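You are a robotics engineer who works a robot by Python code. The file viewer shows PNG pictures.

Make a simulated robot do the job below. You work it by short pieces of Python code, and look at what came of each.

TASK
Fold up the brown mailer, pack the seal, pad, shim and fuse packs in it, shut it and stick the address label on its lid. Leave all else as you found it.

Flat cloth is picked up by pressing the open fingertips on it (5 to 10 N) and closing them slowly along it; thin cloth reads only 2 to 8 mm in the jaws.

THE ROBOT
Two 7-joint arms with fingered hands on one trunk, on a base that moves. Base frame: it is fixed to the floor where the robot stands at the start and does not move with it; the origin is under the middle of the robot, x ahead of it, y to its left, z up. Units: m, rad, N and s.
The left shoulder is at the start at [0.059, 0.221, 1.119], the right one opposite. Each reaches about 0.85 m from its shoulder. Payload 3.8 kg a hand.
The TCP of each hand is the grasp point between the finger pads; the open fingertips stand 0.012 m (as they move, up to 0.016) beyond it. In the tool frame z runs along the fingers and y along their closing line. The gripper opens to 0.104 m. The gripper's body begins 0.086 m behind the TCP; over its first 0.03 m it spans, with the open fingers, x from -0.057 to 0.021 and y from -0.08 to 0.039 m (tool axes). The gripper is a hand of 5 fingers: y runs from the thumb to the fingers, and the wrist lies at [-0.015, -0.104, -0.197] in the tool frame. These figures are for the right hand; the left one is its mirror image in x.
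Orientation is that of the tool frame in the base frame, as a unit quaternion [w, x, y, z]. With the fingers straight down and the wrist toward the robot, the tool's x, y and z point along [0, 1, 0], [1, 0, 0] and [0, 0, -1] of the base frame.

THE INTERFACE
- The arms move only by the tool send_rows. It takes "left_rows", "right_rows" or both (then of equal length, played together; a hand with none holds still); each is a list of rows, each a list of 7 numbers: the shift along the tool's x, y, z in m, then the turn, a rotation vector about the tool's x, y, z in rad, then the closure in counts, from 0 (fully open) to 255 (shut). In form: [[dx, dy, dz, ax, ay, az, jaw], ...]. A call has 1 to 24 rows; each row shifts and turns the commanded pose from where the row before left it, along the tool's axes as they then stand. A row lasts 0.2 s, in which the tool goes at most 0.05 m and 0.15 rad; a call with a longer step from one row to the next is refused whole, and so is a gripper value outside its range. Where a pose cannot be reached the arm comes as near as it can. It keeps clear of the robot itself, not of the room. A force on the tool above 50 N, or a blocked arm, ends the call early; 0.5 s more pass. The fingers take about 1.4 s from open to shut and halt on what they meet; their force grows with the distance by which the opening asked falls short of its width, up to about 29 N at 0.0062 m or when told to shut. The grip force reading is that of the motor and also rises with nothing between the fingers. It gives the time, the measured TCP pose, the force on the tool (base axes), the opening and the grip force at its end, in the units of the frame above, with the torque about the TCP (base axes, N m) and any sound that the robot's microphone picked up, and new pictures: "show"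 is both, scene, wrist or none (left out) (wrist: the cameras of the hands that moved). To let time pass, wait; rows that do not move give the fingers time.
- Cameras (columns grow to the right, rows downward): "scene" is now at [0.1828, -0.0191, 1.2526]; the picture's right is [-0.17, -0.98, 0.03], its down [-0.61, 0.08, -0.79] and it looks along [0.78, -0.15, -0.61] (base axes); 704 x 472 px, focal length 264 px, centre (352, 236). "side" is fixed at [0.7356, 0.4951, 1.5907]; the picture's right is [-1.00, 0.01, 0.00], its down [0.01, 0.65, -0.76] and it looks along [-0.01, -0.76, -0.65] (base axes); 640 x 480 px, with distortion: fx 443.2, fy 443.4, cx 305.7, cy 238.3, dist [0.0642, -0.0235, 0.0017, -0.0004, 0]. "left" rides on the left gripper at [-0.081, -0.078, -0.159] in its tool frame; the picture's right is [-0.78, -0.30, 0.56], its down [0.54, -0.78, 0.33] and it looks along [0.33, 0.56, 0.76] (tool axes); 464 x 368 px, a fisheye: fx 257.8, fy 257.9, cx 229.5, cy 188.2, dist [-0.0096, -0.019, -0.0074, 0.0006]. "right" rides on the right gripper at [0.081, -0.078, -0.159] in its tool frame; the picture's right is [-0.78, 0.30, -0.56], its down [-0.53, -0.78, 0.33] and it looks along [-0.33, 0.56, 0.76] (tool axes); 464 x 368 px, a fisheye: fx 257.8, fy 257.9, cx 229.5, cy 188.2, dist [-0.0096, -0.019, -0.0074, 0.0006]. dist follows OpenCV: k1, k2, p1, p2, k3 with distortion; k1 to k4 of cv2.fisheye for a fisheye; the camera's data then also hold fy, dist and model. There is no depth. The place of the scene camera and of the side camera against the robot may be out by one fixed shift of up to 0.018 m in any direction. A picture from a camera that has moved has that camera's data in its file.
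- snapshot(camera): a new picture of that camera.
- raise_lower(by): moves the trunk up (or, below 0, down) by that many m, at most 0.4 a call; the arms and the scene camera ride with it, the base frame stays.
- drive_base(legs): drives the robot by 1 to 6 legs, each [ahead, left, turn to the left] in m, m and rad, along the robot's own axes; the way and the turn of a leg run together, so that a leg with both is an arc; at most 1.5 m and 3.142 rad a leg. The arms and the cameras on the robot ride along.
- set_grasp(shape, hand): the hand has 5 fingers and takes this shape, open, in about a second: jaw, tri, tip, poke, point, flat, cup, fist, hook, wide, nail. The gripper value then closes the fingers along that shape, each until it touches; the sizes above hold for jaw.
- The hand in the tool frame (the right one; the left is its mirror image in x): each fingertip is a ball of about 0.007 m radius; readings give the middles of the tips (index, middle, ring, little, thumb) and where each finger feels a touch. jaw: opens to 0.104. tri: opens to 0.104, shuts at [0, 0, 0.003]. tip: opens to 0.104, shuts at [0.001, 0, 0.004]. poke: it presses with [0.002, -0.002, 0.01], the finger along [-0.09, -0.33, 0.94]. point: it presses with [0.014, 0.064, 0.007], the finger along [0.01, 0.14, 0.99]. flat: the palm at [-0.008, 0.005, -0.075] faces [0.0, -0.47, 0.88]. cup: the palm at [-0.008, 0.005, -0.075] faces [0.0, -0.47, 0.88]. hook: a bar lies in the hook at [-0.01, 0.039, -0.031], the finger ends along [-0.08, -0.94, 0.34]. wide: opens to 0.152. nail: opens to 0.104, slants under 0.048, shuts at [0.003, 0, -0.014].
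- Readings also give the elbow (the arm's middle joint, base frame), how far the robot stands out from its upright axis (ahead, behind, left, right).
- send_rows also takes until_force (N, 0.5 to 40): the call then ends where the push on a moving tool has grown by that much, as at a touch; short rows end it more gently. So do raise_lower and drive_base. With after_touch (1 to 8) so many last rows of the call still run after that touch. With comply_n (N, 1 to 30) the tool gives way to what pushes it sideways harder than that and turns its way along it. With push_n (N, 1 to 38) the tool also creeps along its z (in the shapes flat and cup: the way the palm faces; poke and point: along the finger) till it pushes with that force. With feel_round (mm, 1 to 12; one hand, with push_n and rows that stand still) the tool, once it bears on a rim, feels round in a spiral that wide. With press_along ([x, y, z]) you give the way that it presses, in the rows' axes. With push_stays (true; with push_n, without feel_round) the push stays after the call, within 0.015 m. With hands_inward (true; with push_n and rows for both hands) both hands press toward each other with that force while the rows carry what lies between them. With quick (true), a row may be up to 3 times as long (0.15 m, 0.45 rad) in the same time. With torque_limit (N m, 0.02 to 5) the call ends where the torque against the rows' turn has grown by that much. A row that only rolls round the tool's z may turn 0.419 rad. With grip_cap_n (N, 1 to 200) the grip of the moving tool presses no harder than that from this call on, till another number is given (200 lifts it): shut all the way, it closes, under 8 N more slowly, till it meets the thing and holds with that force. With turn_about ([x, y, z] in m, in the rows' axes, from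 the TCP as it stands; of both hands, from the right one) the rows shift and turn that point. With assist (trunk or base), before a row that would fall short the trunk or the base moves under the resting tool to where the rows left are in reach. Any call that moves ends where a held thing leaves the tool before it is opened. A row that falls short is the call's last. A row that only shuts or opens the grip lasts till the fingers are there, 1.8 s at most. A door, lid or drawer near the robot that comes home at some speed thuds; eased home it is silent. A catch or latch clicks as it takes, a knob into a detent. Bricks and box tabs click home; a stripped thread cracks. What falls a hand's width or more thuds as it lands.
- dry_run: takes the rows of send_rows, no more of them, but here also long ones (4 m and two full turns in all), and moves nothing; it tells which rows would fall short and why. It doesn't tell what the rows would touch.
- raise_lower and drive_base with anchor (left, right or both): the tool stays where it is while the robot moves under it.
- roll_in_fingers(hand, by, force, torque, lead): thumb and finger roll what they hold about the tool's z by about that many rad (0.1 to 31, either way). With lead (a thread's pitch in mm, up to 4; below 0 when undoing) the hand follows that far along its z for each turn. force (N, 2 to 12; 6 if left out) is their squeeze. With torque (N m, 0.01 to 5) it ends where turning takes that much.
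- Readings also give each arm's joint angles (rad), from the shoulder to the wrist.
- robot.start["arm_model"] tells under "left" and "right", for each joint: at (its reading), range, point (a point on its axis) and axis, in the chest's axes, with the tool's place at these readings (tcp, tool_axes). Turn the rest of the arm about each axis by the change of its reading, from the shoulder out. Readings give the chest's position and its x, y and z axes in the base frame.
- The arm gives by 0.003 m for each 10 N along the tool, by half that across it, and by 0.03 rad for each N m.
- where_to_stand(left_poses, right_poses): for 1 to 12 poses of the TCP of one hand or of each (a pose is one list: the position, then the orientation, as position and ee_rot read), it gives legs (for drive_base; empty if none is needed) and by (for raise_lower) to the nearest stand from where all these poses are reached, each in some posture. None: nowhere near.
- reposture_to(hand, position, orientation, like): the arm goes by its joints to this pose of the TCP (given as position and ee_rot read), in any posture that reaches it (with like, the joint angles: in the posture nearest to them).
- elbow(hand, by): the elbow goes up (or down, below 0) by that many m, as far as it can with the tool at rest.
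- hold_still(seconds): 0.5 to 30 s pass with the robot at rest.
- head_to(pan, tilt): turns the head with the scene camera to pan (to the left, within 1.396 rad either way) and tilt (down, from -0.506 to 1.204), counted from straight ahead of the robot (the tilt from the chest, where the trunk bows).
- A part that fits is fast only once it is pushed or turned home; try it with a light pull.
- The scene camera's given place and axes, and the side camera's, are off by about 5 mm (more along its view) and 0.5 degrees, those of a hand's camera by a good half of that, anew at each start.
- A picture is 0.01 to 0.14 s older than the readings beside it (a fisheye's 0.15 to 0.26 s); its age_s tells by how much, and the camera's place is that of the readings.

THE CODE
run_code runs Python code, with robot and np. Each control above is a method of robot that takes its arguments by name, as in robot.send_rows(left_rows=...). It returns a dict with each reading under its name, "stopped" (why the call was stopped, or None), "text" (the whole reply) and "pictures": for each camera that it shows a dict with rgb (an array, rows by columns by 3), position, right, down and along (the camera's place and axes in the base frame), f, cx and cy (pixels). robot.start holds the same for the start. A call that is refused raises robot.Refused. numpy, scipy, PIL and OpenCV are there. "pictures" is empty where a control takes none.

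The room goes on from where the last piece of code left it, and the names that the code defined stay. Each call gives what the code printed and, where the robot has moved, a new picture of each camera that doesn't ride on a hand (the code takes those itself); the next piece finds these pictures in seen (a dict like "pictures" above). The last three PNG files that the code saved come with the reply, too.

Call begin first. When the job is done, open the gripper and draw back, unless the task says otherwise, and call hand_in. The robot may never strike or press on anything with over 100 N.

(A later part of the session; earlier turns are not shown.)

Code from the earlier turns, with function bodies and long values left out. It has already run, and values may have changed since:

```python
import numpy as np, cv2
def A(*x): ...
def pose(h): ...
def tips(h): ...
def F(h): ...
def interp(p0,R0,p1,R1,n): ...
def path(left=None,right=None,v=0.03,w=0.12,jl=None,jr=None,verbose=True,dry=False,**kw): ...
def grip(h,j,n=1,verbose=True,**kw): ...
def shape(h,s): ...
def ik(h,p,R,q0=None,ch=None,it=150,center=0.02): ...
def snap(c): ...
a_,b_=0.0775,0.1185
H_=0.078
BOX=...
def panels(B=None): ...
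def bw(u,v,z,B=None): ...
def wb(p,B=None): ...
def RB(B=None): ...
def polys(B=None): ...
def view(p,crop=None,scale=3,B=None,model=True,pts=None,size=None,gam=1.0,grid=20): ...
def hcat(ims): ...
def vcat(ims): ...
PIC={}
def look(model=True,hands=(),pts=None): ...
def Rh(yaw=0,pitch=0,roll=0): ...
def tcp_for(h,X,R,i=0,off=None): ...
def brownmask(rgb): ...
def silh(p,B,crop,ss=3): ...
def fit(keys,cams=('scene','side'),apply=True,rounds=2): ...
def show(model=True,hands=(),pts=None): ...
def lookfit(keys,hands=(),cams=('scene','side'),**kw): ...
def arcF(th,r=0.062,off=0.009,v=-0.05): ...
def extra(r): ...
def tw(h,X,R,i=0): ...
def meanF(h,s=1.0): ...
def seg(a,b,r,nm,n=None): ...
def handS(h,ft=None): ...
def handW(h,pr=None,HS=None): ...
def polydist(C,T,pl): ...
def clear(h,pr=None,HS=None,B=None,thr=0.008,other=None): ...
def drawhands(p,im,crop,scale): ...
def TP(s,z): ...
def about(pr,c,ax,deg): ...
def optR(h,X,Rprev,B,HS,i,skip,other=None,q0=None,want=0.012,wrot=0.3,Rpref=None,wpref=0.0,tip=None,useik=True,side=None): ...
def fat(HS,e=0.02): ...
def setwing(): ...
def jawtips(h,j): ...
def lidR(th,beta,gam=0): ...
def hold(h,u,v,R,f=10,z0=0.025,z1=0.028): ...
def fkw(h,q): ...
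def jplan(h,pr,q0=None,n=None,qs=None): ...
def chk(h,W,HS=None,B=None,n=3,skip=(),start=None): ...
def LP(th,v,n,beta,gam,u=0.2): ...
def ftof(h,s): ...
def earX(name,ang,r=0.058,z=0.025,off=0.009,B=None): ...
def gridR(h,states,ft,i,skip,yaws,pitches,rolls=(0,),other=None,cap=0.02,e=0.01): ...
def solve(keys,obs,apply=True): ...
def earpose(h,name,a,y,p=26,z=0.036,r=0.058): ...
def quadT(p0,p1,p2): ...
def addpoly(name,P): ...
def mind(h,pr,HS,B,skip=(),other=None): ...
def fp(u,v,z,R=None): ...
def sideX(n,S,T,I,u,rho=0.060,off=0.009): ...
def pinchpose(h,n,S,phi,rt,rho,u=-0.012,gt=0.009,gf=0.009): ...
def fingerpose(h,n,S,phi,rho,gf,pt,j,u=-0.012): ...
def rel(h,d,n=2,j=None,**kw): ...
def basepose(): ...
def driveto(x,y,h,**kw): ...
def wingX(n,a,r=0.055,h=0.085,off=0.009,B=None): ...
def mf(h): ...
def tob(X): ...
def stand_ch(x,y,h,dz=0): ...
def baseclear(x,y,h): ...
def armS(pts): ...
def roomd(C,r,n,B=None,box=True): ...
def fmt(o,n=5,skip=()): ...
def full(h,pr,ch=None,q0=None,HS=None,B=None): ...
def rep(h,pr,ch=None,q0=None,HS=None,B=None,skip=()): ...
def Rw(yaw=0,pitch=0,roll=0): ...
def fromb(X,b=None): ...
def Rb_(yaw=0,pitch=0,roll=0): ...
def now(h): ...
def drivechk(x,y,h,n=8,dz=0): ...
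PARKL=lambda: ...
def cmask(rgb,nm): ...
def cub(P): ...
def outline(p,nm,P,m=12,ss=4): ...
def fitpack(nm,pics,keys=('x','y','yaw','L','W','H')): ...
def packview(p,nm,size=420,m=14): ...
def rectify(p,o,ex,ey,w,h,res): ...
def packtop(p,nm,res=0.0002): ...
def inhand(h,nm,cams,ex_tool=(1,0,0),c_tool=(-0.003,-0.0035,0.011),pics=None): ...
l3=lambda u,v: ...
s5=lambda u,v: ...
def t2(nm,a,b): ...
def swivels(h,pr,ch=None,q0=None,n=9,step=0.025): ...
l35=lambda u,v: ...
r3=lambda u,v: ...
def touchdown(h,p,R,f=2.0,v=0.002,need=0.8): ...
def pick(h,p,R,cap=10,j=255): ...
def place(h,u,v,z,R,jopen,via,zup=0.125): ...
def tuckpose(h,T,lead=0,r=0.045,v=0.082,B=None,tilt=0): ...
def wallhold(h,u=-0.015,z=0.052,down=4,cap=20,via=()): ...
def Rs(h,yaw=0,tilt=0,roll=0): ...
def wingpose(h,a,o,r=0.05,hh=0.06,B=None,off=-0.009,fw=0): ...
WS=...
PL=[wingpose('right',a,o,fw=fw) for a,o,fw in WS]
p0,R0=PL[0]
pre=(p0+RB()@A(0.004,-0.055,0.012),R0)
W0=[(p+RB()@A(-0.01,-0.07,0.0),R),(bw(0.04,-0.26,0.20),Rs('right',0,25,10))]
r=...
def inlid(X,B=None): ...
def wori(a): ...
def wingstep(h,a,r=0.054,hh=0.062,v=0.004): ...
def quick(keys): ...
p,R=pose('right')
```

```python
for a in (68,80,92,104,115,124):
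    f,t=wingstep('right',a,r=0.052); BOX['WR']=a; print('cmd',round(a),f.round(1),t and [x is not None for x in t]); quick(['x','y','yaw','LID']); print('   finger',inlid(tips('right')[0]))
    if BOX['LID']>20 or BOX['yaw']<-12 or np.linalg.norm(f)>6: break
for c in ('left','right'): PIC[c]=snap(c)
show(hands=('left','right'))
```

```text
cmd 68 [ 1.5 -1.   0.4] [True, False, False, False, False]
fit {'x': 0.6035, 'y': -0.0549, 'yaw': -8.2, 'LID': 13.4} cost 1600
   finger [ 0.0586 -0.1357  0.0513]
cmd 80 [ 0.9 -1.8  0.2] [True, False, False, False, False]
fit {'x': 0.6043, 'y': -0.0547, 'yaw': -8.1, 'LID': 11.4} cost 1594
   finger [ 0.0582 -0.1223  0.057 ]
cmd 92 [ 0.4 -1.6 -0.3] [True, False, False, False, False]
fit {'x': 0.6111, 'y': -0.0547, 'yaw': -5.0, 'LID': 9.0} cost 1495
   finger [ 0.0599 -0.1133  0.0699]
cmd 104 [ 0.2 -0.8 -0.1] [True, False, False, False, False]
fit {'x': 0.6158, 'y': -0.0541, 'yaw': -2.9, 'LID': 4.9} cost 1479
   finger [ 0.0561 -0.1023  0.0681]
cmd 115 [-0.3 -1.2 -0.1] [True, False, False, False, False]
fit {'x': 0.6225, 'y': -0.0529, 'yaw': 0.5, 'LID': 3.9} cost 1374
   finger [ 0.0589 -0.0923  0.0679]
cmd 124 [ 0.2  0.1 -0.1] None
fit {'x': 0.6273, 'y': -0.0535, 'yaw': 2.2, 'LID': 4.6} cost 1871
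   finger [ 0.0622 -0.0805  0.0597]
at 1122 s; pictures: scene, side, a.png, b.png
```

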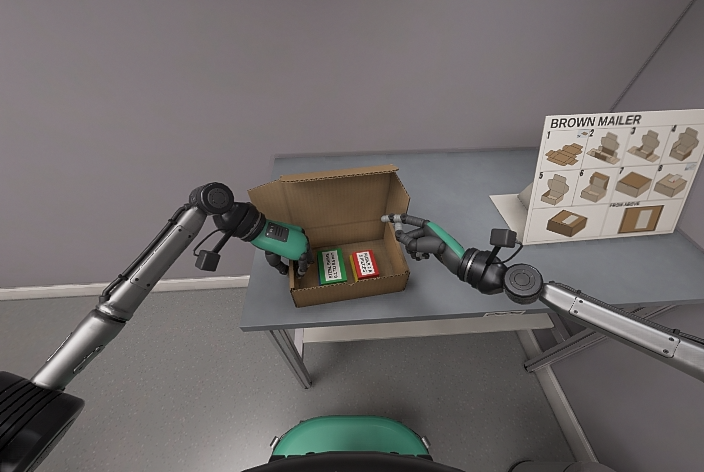

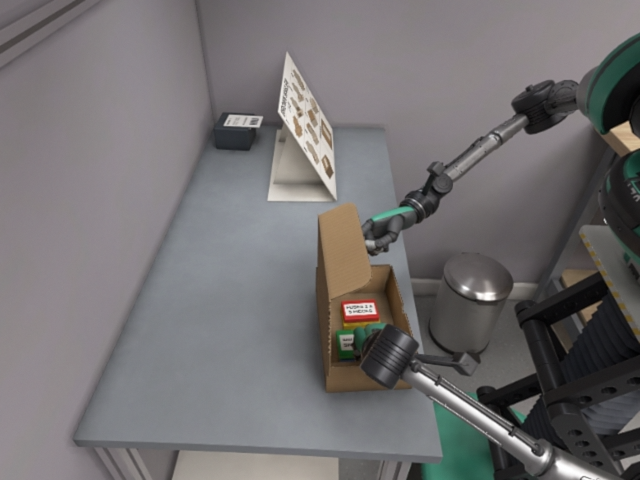

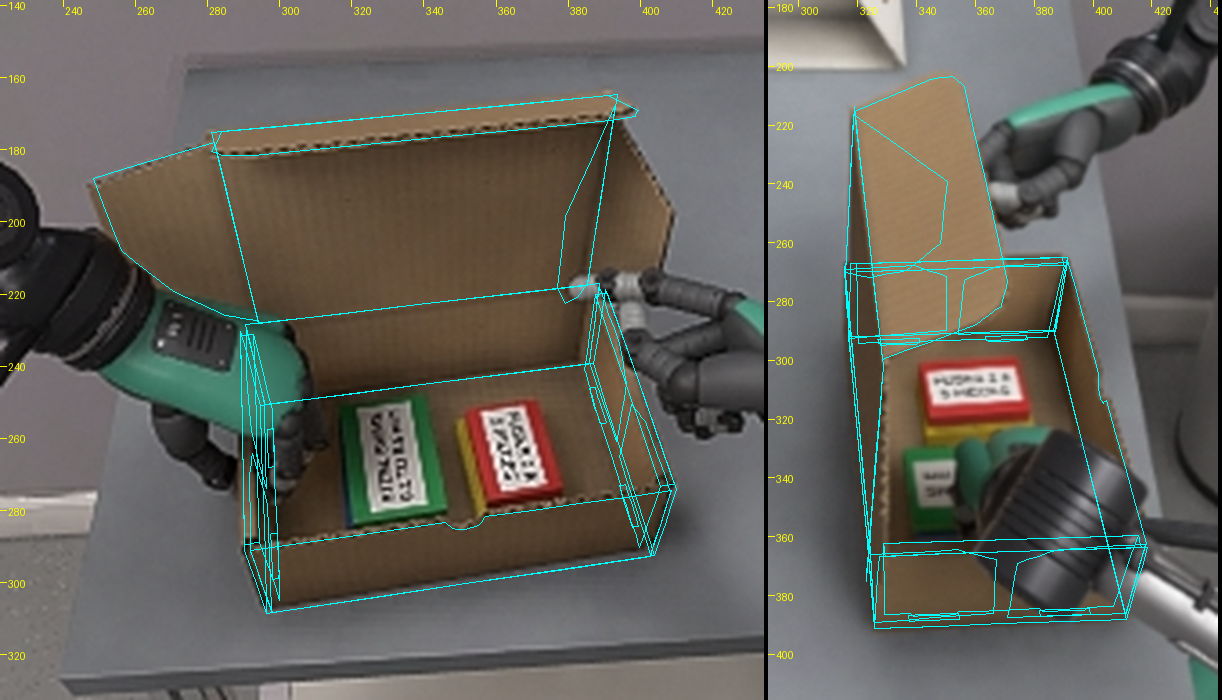

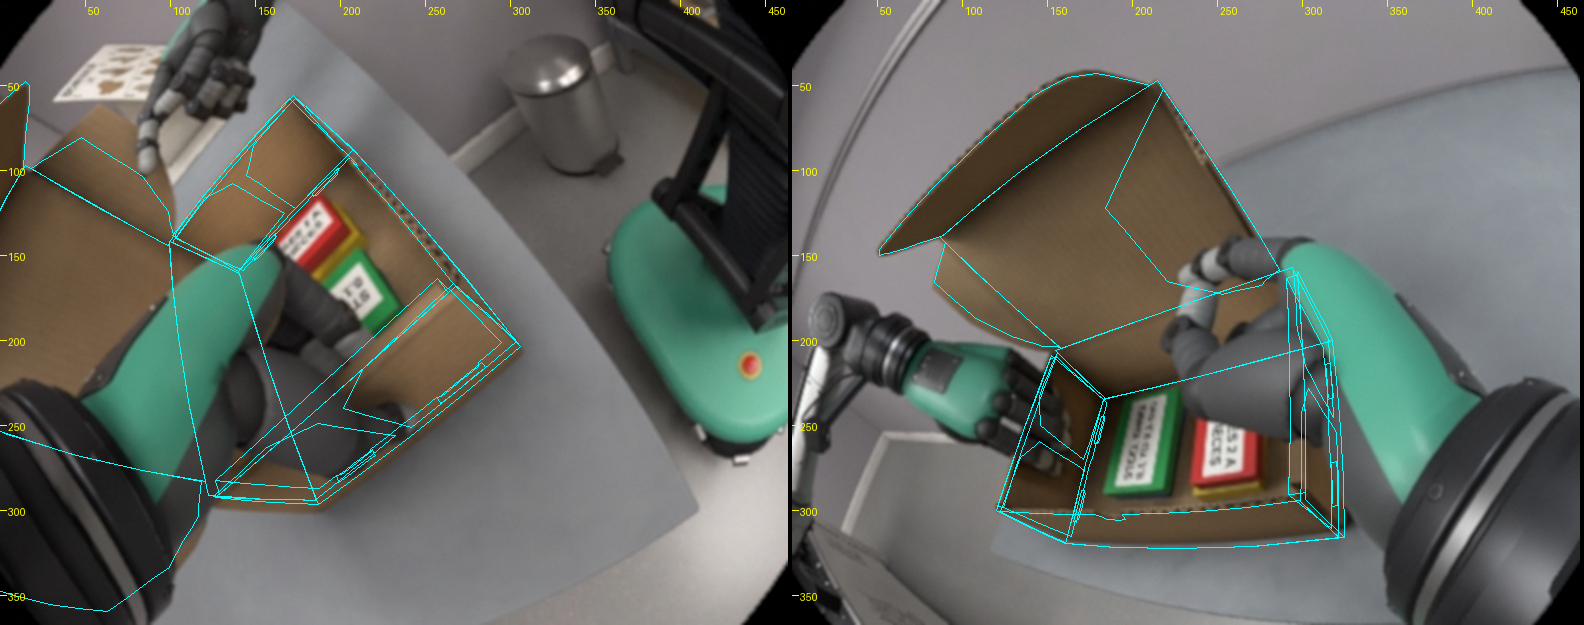

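```python
BOX['WR']=63
p,R=pose('right'); R2=Rs('right',0,22,0); ftp=ftof('right','point')
X=wingX('R',40,r=0.05,h=0.075,off=-0.009)[0]
W=[(p+RB()@A(-0.03,0,0.008),R),(p+RB()@A(-0.03,-0.105,0.013),R),(X+RB()@A(0,-0.025,0)-R2@ftp[0],R2)]
chk('right',W); r=path(right=W,dry=True)
if 'every row' in r['text']:
    path(right=W,v=0.012,verbose=False)
    lookfit(['x','y','yaw','LID','WR'],hands=('left','right'))
```

```text
closest: [('WR', 8, 0), ('SR', 20, 0), ('TR', 20, 0), ('IR', 25, 0), ('eFR', 25, 0)]
every row is in reach
right fingertips at the last pose, as now bent (base frame): [[0.687, -0.227, 1.003], [0.62, -0.291, 1.003], [0.617, -0.301, 0.991], [0.618, -0.31, 0.981], [0.657, -0.252, 1.017]]
fit {'x': 0.6268, 'y': -0.0528, 'yaw': 2.7, 'LID': 4.2, 'WR': 74.8} cost 1296
at 1126 s; pictures: scene, side, a.png, b.png
```

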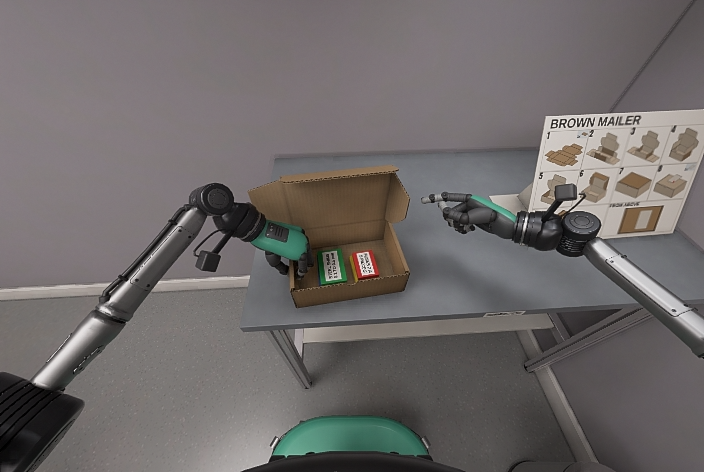

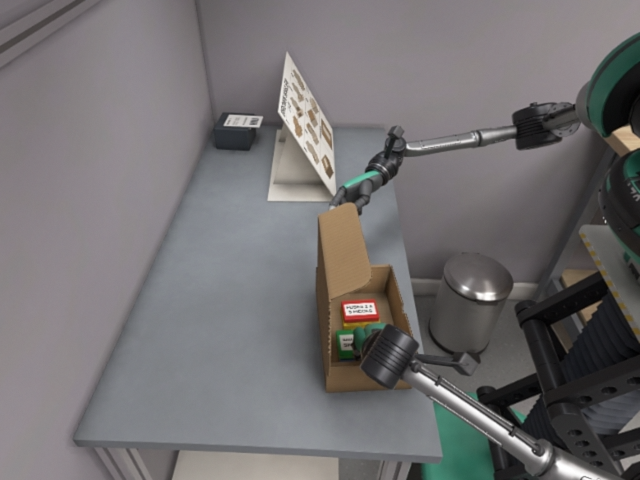

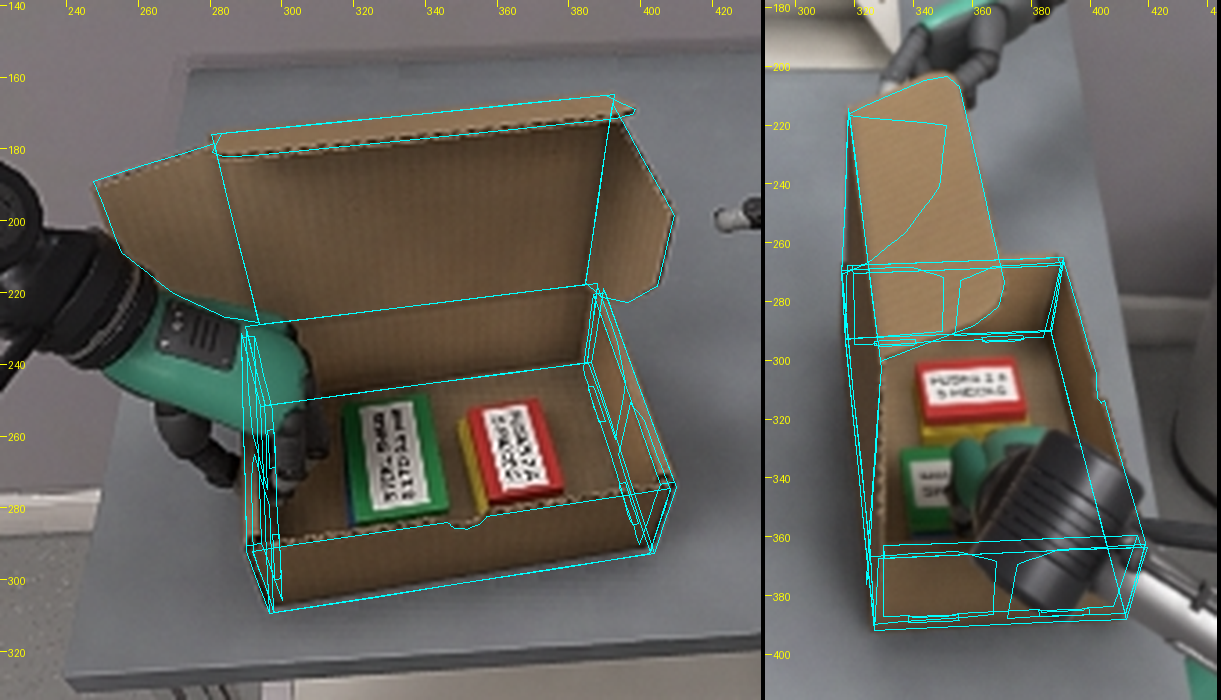

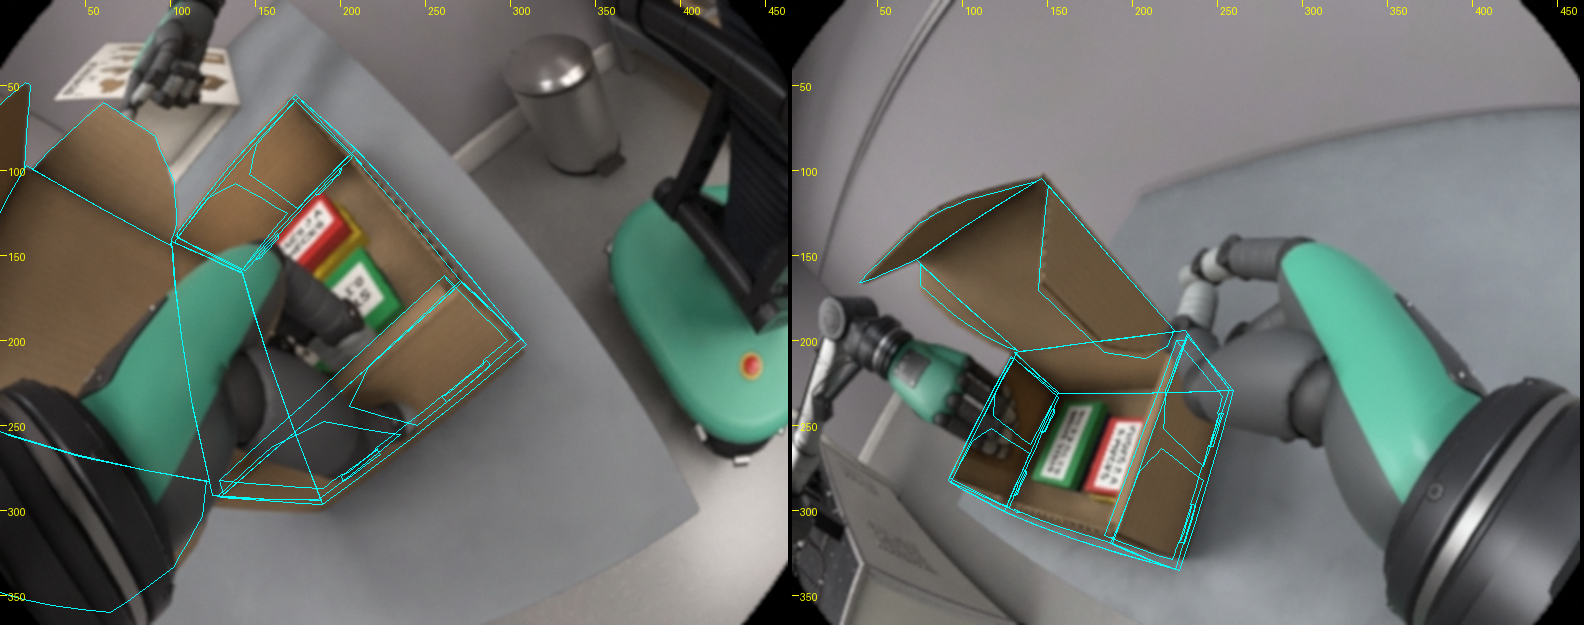

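```python
for a in (68,82,94,103,111,118,124,124):
    f,t=wingstep('right',a,r=0.043,hh=0.075); BOX['WR']=max(a-4,74); quick(['x','y','yaw','LID']); L=inlid(tips('right')[0])
    rr=np.hypot(-L[1]-0.107,L[2]); W_=np.degrees(np.arctan2(L[2],-L[1]-0.107)+np.arcsin(0.0085/rr))
    print('cmd',round(a),f.round(1),t and [x is not None for x in t],'r %.3f W %.0f'%(rr,W_))
    if BOX['yaw']>8 or np.linalg.norm(f)>6 or W_>122: break
BOX['WR']=W_
for c in ('left','right'): PIC[c]=snap(c)
show(hands=('left','right'))
```

```text
fit {'x': 0.6268, 'y': -0.0528, 'yaw': 2.7, 'LID': 4.2} cost 1265
cmd 68 [-0.2 -0.2  0.5] None r 0.048 W 73
fit {'x': 0.627, 'y': -0.0528, 'yaw': 2.7, 'LID': 5.4} cost 1272
cmd 82 [-0.6 -0.5  0.4] [True, False, False, False, False] r 0.044 W 83
fit {'x': 0.6268, 'y': -0.0525, 'yaw': 2.7, 'LID': 5.8} cost 1301
cmd 94 [ 0.1 -1.3 -0.4] [True, False, False, False, False] r 0.047 W 97
fit {'x': 0.627, 'y': -0.0525, 'yaw': 2.6, 'LID': 6.4} cost 1287
cmd 103 [ 0.2 -1.5  0.3] [True, False, False, False, False] r 0.047 W 104
fit {'x': 0.6274, 'y': -0.0528, 'yaw': 2.6, 'LID': 6.1} cost 1278
cmd 111 [ 0.  -1.7 -0.3] [True, False, False, False, False] r 0.048 W 110
fit {'x': 0.627, 'y': -0.0529, 'yaw': 2.6, 'LID': 5.9} cost 1260
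cmd 118 [-0.5 -1.8 -0.1] [True, False, False, False, False] r 0.049 W 119
fit {'x': 0.6266, 'y': -0.0527, 'yaw': 2.8, 'LID': 4.2} cost 1265
cmd 124 [-1.  -1.1  0.2] [True, False, False, False, False] r 0.049 W 124
at 1138 s; pictures: scene, side, a.png, b.png
```

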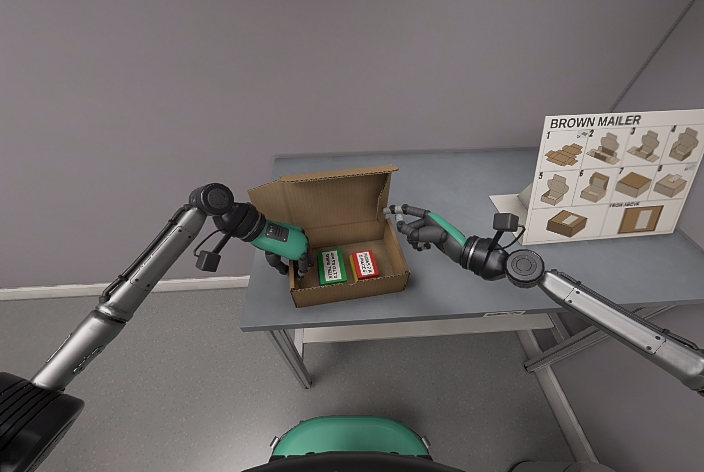

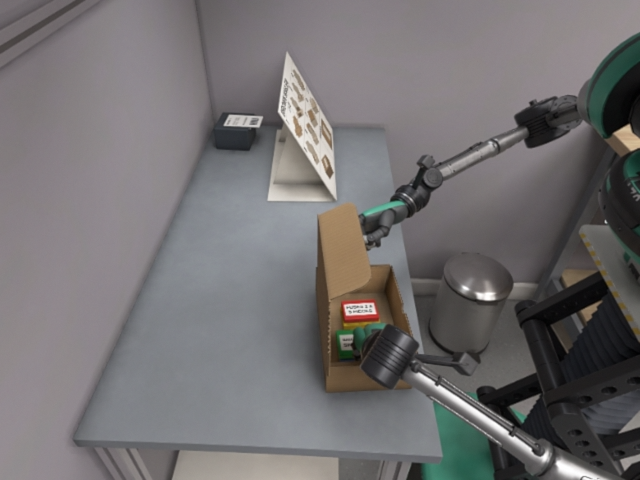

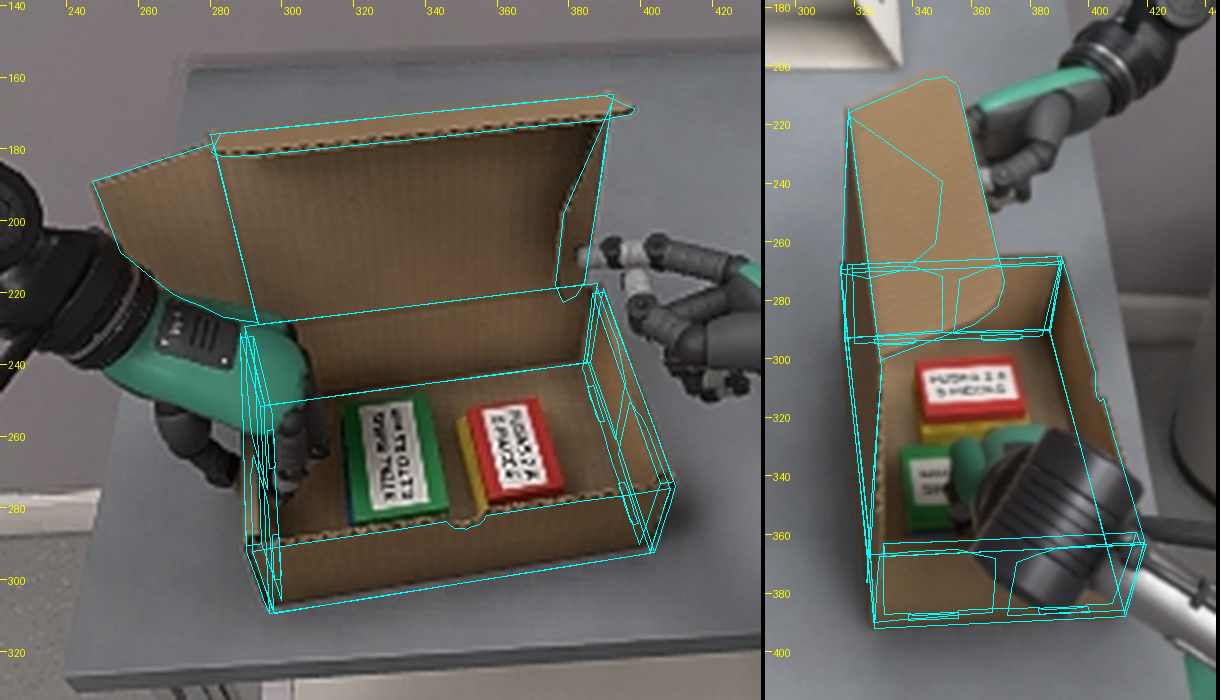

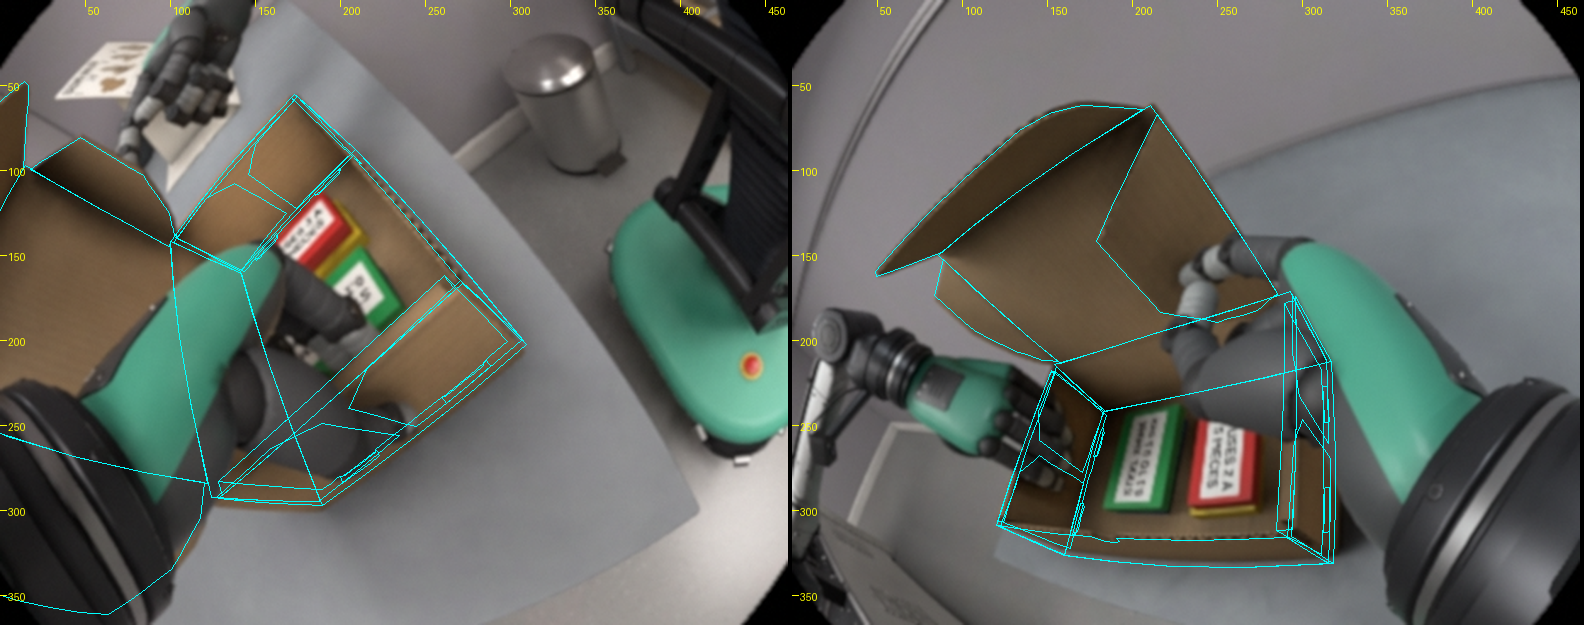

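```python
W=[wingpose('right',a,wori(a),r=0.045,hh=0.075) for a in (110,95,80)]
path(right=W,v=0.004,verbose=False)
p,R=pose('right'); path(right=[(p+RB()@A(-0.015,-0.06,0.01),R)],v=0.015,verbose=False)
BOX['WR']=93
for c in ('scene','side','left','right'): PIC[c]=snap(c)
fit(['x','y','yaw','LID']); show(hands=('left','right'))
ftc=jawtips('right',235); HSc=handS('right',ftc); ftl=ftof('left','point'); HSl=handS('left',ftl)
res=[]
for nm,u,v,z in (('red',-0.025,-0.04,0.031),('red',-0.015,-0.035,0.031),('green',-0.025,0.02,0.026),('green',-0.025,0.03,0.026)):
  for yaw in (0,20,40):
    for pt in (-5,8):
        R=Rh(yaw,pt); pr=(bw(u,v,z+0.007)-R@ftc[1],R); d=[]
        for LID,WL in((4,0),(18,30),(16,70),(8,124)):
            B=dict(BOX,LID=LID,WL=WL); oth=handW('left',wingpose('left',WL,wori(WL),r=0.05,hh=0.07,B=B),HSl)
            m=mind('right',pr,HSc,B,(),oth); m.pop('base'); m.pop('table'); k=min(m,key=m.get); d.append((int(m[k]*1000),k))
        s=ik('right',*pr,it=60); res.append((min(d),nm,u,v,yaw,pt,round(s[3],2)))
for x in sorted(res,reverse=True)[:8]: print(x)
```

```text
fit {'x': 0.6273, 'y': -0.0535, 'yaw': 2.5, 'LID': 4.4} cost 1284
((14, 'WR'), 'red', -0.015, -0.035, 0, -5, np.float64(0.62))
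((13, 'F'), 'red', -0.015, -0.035, 20, -5, np.float64(0.63))
((12, 'TUCK'), 'red', -0.015, -0.035, 40, -5, np.float64(0.68))
((5, 'F'), 'red', -0.025, -0.04, 40, -5, np.float64(0.64))
((5, 'F'), 'red', -0.025, -0.04, 0, -5, np.float64(0.6))
((4, 'F'), 'green', -0.025, 0.03, 40, -5, np.float64(0.71))
((4, 'F'), 'green', -0.025, 0.03, 0, -5, np.float64(0.55))
((4, 'F'), 'green', -0.025, 0.02, 40, -5, np.float64(0.7))
at 1143 s; pictures: scene, side, a.png, b.png
```

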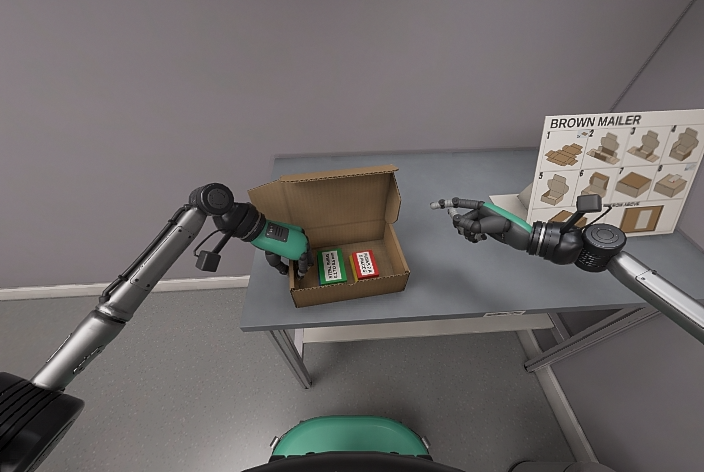

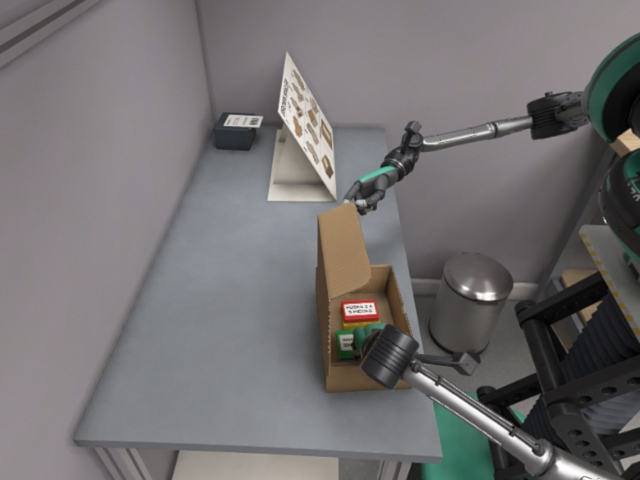

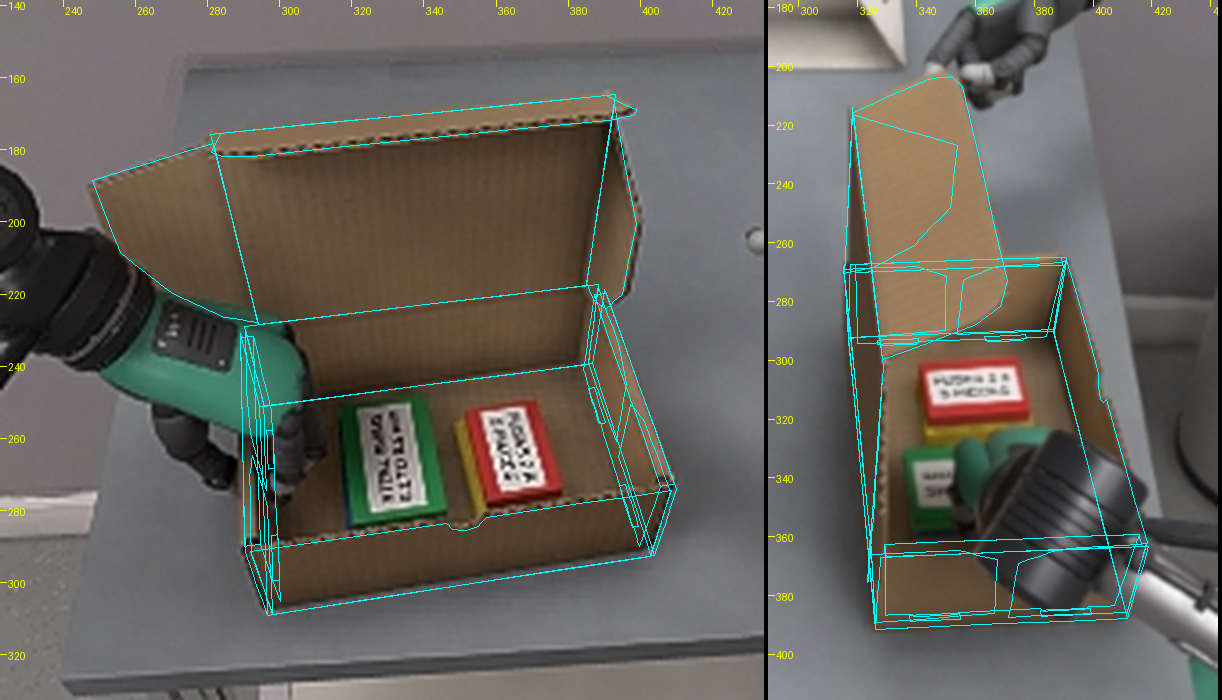

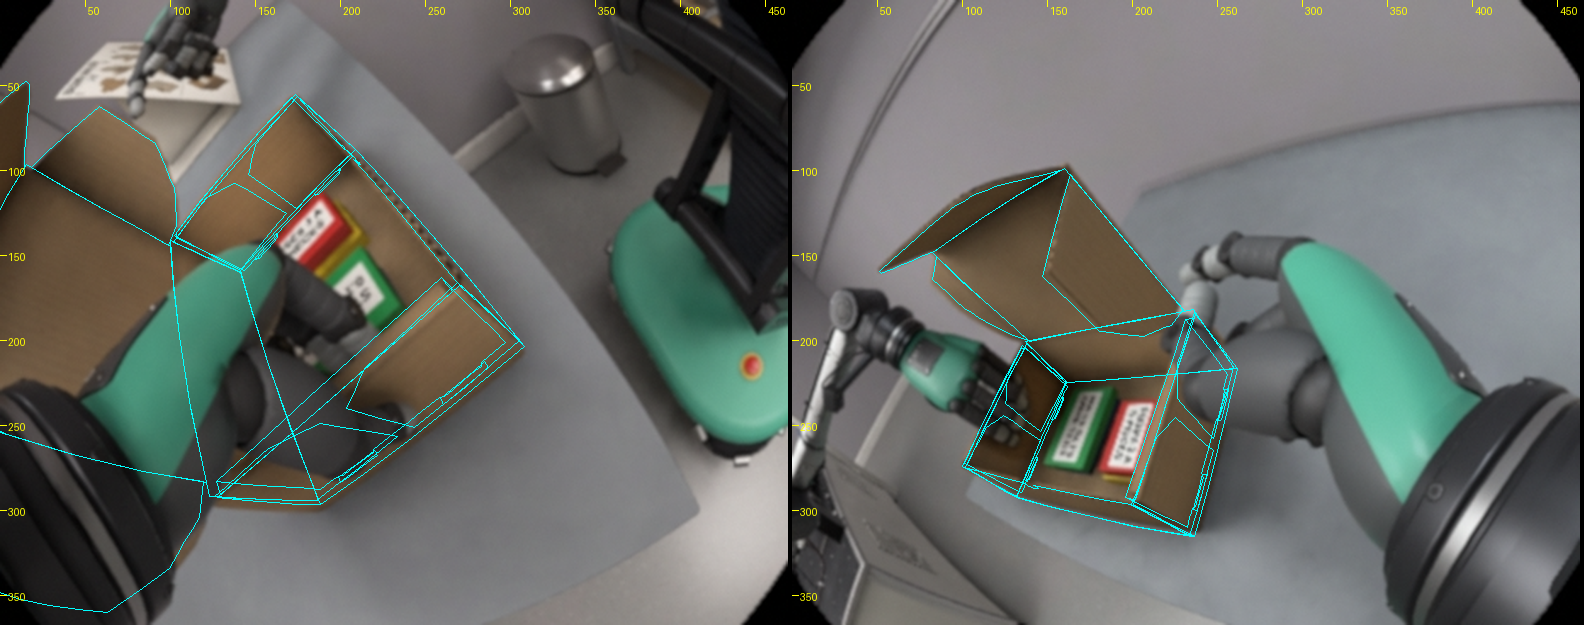

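```python
BOX['WR']=92; res=[]
def evalhold(pr,HS):
    d=[]
    for LID,WL in((4,0),(18,30),(16,70),(8,124)):
        B=dict(BOX,LID=LID,WL=WL); oth=handW('left',wingpose('left',WL,wori(WL),r=0.05,hh=0.07,B=B),HSl)
        m=mind('right',pr,HS,B,(),oth); m.pop('base'); m.pop('table'); k=min(m,key=m.get); d.append((int(m[k]*1000),k))
    return d
for u,v in ((-0.012,0.02),(-0.005,0.02)):
  for yaw in (10,30):
    for pt in (-10,-4):
        R=Rh(yaw,pt); pr=(bw(u,v,0.033)-R@ftc[1],R); print('green',u,v,yaw,pt,evalhold(pr,HSc))
for j in (160,190):
  ftj=jawtips('right',j)
  for pt in (-4,-10):
    R=Rh(0,pt); pr=(bw(-0.06,-0.02,0.0105)-R@ftj[1],R); HSj=handS('right',ftj); C,rr,nn=handW('right',pr,HSj); Cb=wb(C)
    print('front',j,pt,evalhold(pr,HSj),'max u below z .035: %.3f'%(Cb[:,0]+rr)[Cb[:,2]<0.035].max(),np.round(ik('right',*pr)[3],2),np.round(ik('right',pr[0]+A(0,0,0.09),R)[1:4],2))
```

```text
green -0.012 0.02 10 -10 [(19, 'F'), (11, 'TUCK'), (18, 'TUCK'), (14, 'WL')]
green -0.012 0.02 10 -4 [(13, 'F'), (13, 'F'), (13, 'F'), (13, 'F')]
green -0.012 0.02 30 -10 [(19, 'F'), (3, 'TUCK'), (9, 'TUCK'), (14, 'WL')]
green -0.012 0.02 30 -4 [(13, 'F'), (13, 'F'), (13, 'F'), (13, 'F')]
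green -0.005 0.02 10 -10 [(26, 'F'), (5, 'TUCK'), (11, 'TUCK'), (12, 'WL')]
green -0.005 0.02 10 -4 [(20, 'F'), (20, 'F'), (20, 'F'), (15, 'WL')]
green -0.005 0.02 30 -10 [(25, 'F'), (-3, 'TUCK'), (3, 'TUCK'), (10, 'WL')]
green -0.005 0.02 30 -4 [(19, 'F'), (15, 'TUCK'), (19, 'F'), (15, 'WL')]
front 160 -4 [(7, 'F'), (7, 'F'), (7, 'F'), (7, 'F')] max u below z .035: -0.029 0.5 [0.   0.   0.34]
front 160 -10 [(7, 'F'), (7, 'F'), (7, 'F'), (7, 'F')] max u below z .035: -0.025 0.55 [0.  0.  0.4]
front 190 -4 [(7, 'F'), (7, 'F'), (7, 'F'), (7, 'F')] max u below z .035: -0.026 0.52 [0.   0.   0.36]
front 190 -10 [(7, 'F'), (7, 'F'), (7, 'F'), (7, 'F')] max u below z .035: -0.022 0.57 [0.   0.   0.42]
at 1143 s; pictures: none, as the robot has not moved
```

```python
r=rel('left',(0,0,0.005)); grip('left',130,n=3,verbose=False)
p,R=pose('left'); W=[(p+RB()@A(-0.005,0,0.065),R),(bw(-0.03,0.27,0.16),Rh(-80,15))]
chk('left',W); r=path(left=W,dry=True)
if 'every row' in r['text']: path(left=W[:1],v=0.012,verbose=False); path(left=W[1:],v=0.03,verbose=False)
p,R=pose('right'); W=[(bw(-0.04,-0.25,0.17),Rh(60,30))]
chk('right',W); r=path(right=W,dry=True)
if 'every row' in r['text']:
    path(right=W,v=0.025,verbose=False); shape('right','jaw'); grip('right',235,verbose=False)
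    quick(['x','y','yaw','LID'])
    R=Rh(10,-4); P=bw(-0.006,0.022,0.033)-R@ftc[1]; u_,v_,z_=wb(P)
    W=[(bw(-0.06,-0.15,0.125),Rh(35,0)),(bw(u_-0.015,-0.04,0.11),Rh(15,-4)),(bw(u_,v_,0.095),R),(bw(u_,v_,z_+0.01),R)]
    chk('right',W); r=path(right=W,dry=True)
    if 'every row' in r['text']:
        path(right=W,v=0.02,verbose=False); touchdown('right',bw(u_,v_,z_-0.008),R,f=3)
        grip('right',235,n=6,push_n=18,press_along=[float(x) for x in R.T@A(0,0,-1)],push_stays=True)
lookfit(['x','y','yaw','LID','WL'])
```

```text
tcp [-0.0167  0.1157  0.0456] F [-0.1 -0.5  1.4] gap 0.0009 gf 29.4 None []
closest: [('IL', 17, 0), ('TL', 17, 0), ('SL', 19, 0), ('eFL', 22, 0), ('TUCK', 24, 0)]
every row is in reach
left fingertips at the last pose, as now bent (base frame): [[0.587, 0.183, 1.016], [0.603, 0.187, 1.017], [0.62, 0.191, 1.02], [0.634, 0.195, 1.034], [0.579, 0.247, 1.0]]
closest: [('WR', 71, 0), ('LID', 93, 0), ('TUCK', 97, 0), ('SR', 116, 0), ('TR', 116, 0)]
every row is in reach
right fingertips at the last pose, as now bent (base frame): [[0.608, -0.25, 1.055], [0.588, -0.34, 1.068], [0.599, -0.351, 1.071], [0.609, -0.359, 1.075], [0.586, -0.285, 1.061]]
fit {'x': 0.6264, 'y': -0.0524, 'yaw': 2.8, 'LID': 4.2} cost 1484
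closest: [('WR', -8, 1), ('F', 25, 3), ('TR', 28, 1), ('IR', 28, 1), ('SR', 28, 1)]
every row is in reach
right fingertips at the last pose, as now bent (base frame): [[0.611, -0.015, 0.896], [0.618, -0.031, 0.895], [0.625, -0.046, 0.898], [0.631, -0.061, 0.91], [0.603, -0.022, 0.899]]
touch True [ 0.6071 -0.021   0.8883] [-0.43 -0.28  2.41] [[0.0097, 0.0106, 0.0114], None, None, None, None]
R [0.6087, -0.0203, 0.8873] F [-0.5, -0.8, 19.0] gap 0.0074 gf 0.1 jaw q [0.534, 0.291, -0.995, 1.778, 0.213, -1.333, 0.712]
  >> left_mean force: [-0.11, 0.09, -0.01]
  >> right_mean force: [0.69, -0.18, 14.82]
  >> right_still pressing with: 18
  >> right_touch: [[0.009, 0.0102, 0.0117], [-0.0074, 0.0082, 0.011], -, -, -]
fit {'x': 0.6264, 'y': -0.0524, 'yaw': 2.2, 'LID': 4.1, 'WL': -1.2} cost 926
at 1165 s; pictures: scene, side, a.png
```

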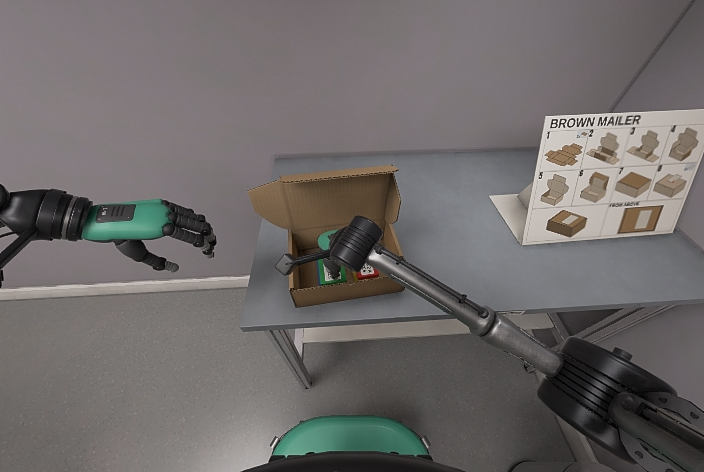

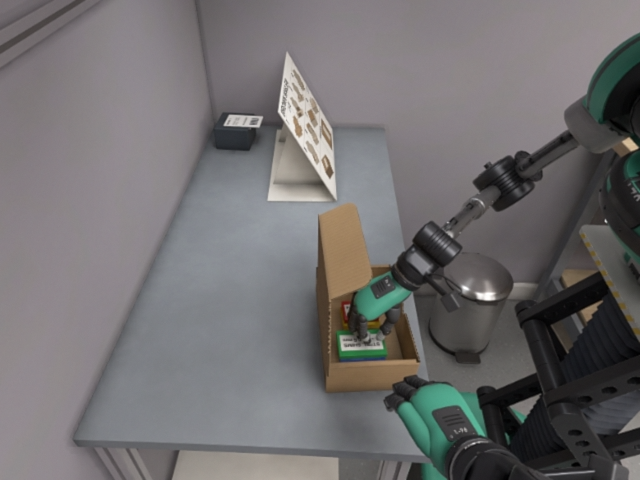

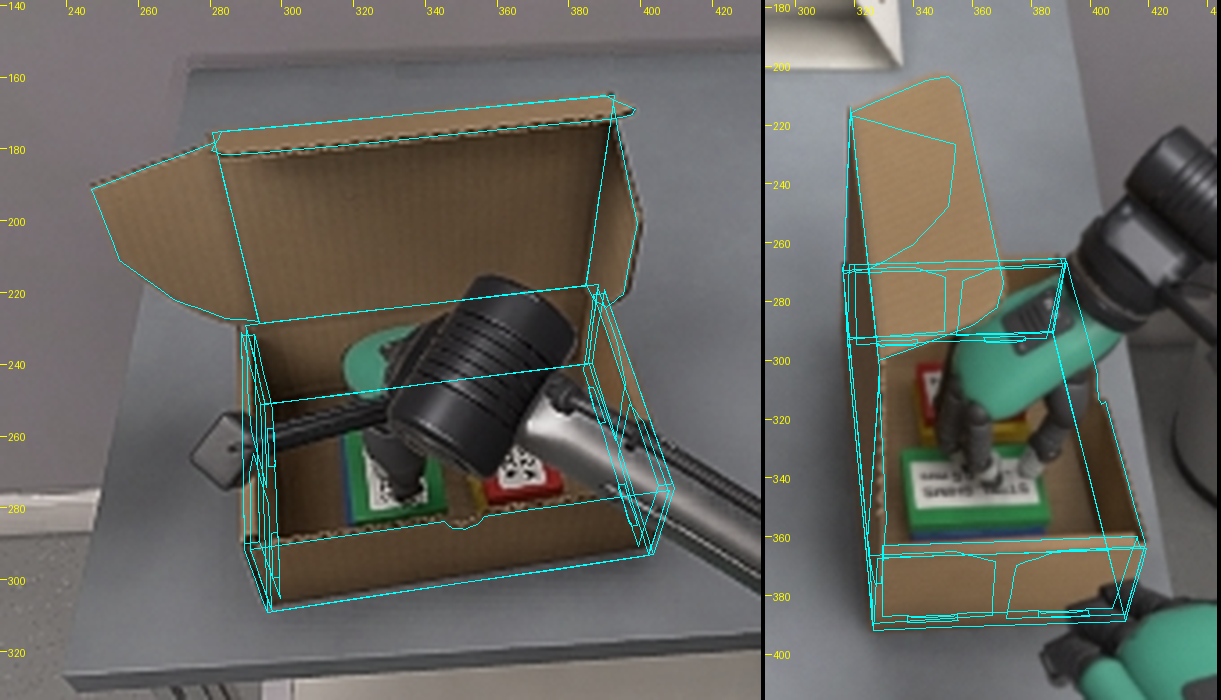

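```python
_chk=chk
def chk(h,W,HS=None,B=None,n=4,skip=(),start=None):
    HS=HS or handS(h); oth=handW('left' if h=='right' else 'right'); p_=start or pose(h); worst={}
    for k,w in enumerate(W):
        for x in interp(*p_[:2],*w[:2],n):
            for kk,v in mind(h,x,HS,B,skip,oth).items():
                if v<worst.get(kk,(9,))[0]: worst[kk]=(v,k)
        p_=w[:2]
    print('closest:',[(k,int(v[0]*1000),v[1]) for k,v in sorted(worst.items(),key=lambda kv:kv[1][0])[:5]]); return min(v[0] for v in worst.values())
def wingW(h):
    s=1 if h=='left' else -1; L=inlid(tips(h)[0]); rr=np.hypot(s*L[1]-0.107,L[2]); return rr,np.degrees(np.arctan2(L[2],s*L[1]-0.107)+np.arcsin(0.0085/rr))
shape('left','point')
p0,R0=wingpose('left',-12,wori(0),r=0.054,hh=0.062); pre=(p0+RB()@A(0.002,0.06,0.012),R0)
W=[(bw(0.02,0.28,0.17),Rs('left',0,40,25)),pre]
d=chk('left',W); r=path(left=W+[(p0,R0)]+[wingpose('left',a,wori(a),r=0.05,hh=0.07) for a in (30,70,124)],dry=True)
if 'every row' in r['text'] and d>0.004:
    path(left=W,v=0.02,verbose=False); path(left=[(p0,R0)],v=0.008,until_force=3,verbose=False)
    for k in range(7):
        a=BOX['WL']+14
        f,t=wingstep('left',a); BOX['WL']=a-4; quick(['x','y','yaw','LID','WL']); print('cmd',round(a),f.round(1),t and t[0],'r %.3f W %.0f'%wingW('left'))
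        if BOX['LID']>20 or abs(BOX['yaw']-2.2)>3 or BOX['WL']>62: break
    show()
```

```text
closest: [('WL', 35, 1), ('LID', 102, 1), ('table', 111, 1), ('SL', 115, 1), ('TL', 116, 1)]
every row is in reach
left fingertips at the last pose, as now bent (base frame): [[0.657, 0.033, 0.998], [0.575, 0.073, 0.994], [0.57, 0.083, 0.981], [0.569, 0.09, 0.971], [0.623, 0.05, 1.011]]
fit {'x': 0.6272, 'y': -0.0523, 'yaw': 2.2, 'LID': 8.8, 'WL': 11.8} cost 1146
cmd 13 [ 1.4  0.  -0.3] [-0.0144, 0.0558, 0.0014] r 0.055 W 13
fit {'x': 0.6267, 'y': -0.0523, 'yaw': 2.3, 'LID': 12.2, 'WL': 22.5} cost 1010
cmd 26 [1.3 1.3 1.1] [-0.0149, 0.058, 0.0028] r 0.053 W 25
fit {'x': 0.6266, 'y': -0.0522, 'yaw': 2.1, 'LID': 15.9, 'WL': 36.0} cost 958
cmd 36 [2.9 0.  0.6] [-0.0136, 0.0592, 0.0036] r 0.054 W 38
fit {'x': 0.6262, 'y': -0.0529, 'yaw': 2.1, 'LID': 14.6, 'WL': 49.8} cost 870
cmd 50 [2.  1.1 0.3] [-0.0156, 0.0584, 0.0056] r 0.056 W 51
fit {'x': 0.6262, 'y': -0.0528, 'yaw': 2.2, 'LID': 13.8, 'WL': 66.9} cost 861
cmd 64 [1.3 1.4 0.2] [-0.015, 0.0601, 0.0048] r 0.056 W 69
at 1184 s; pictures: scene, side, a.png
```

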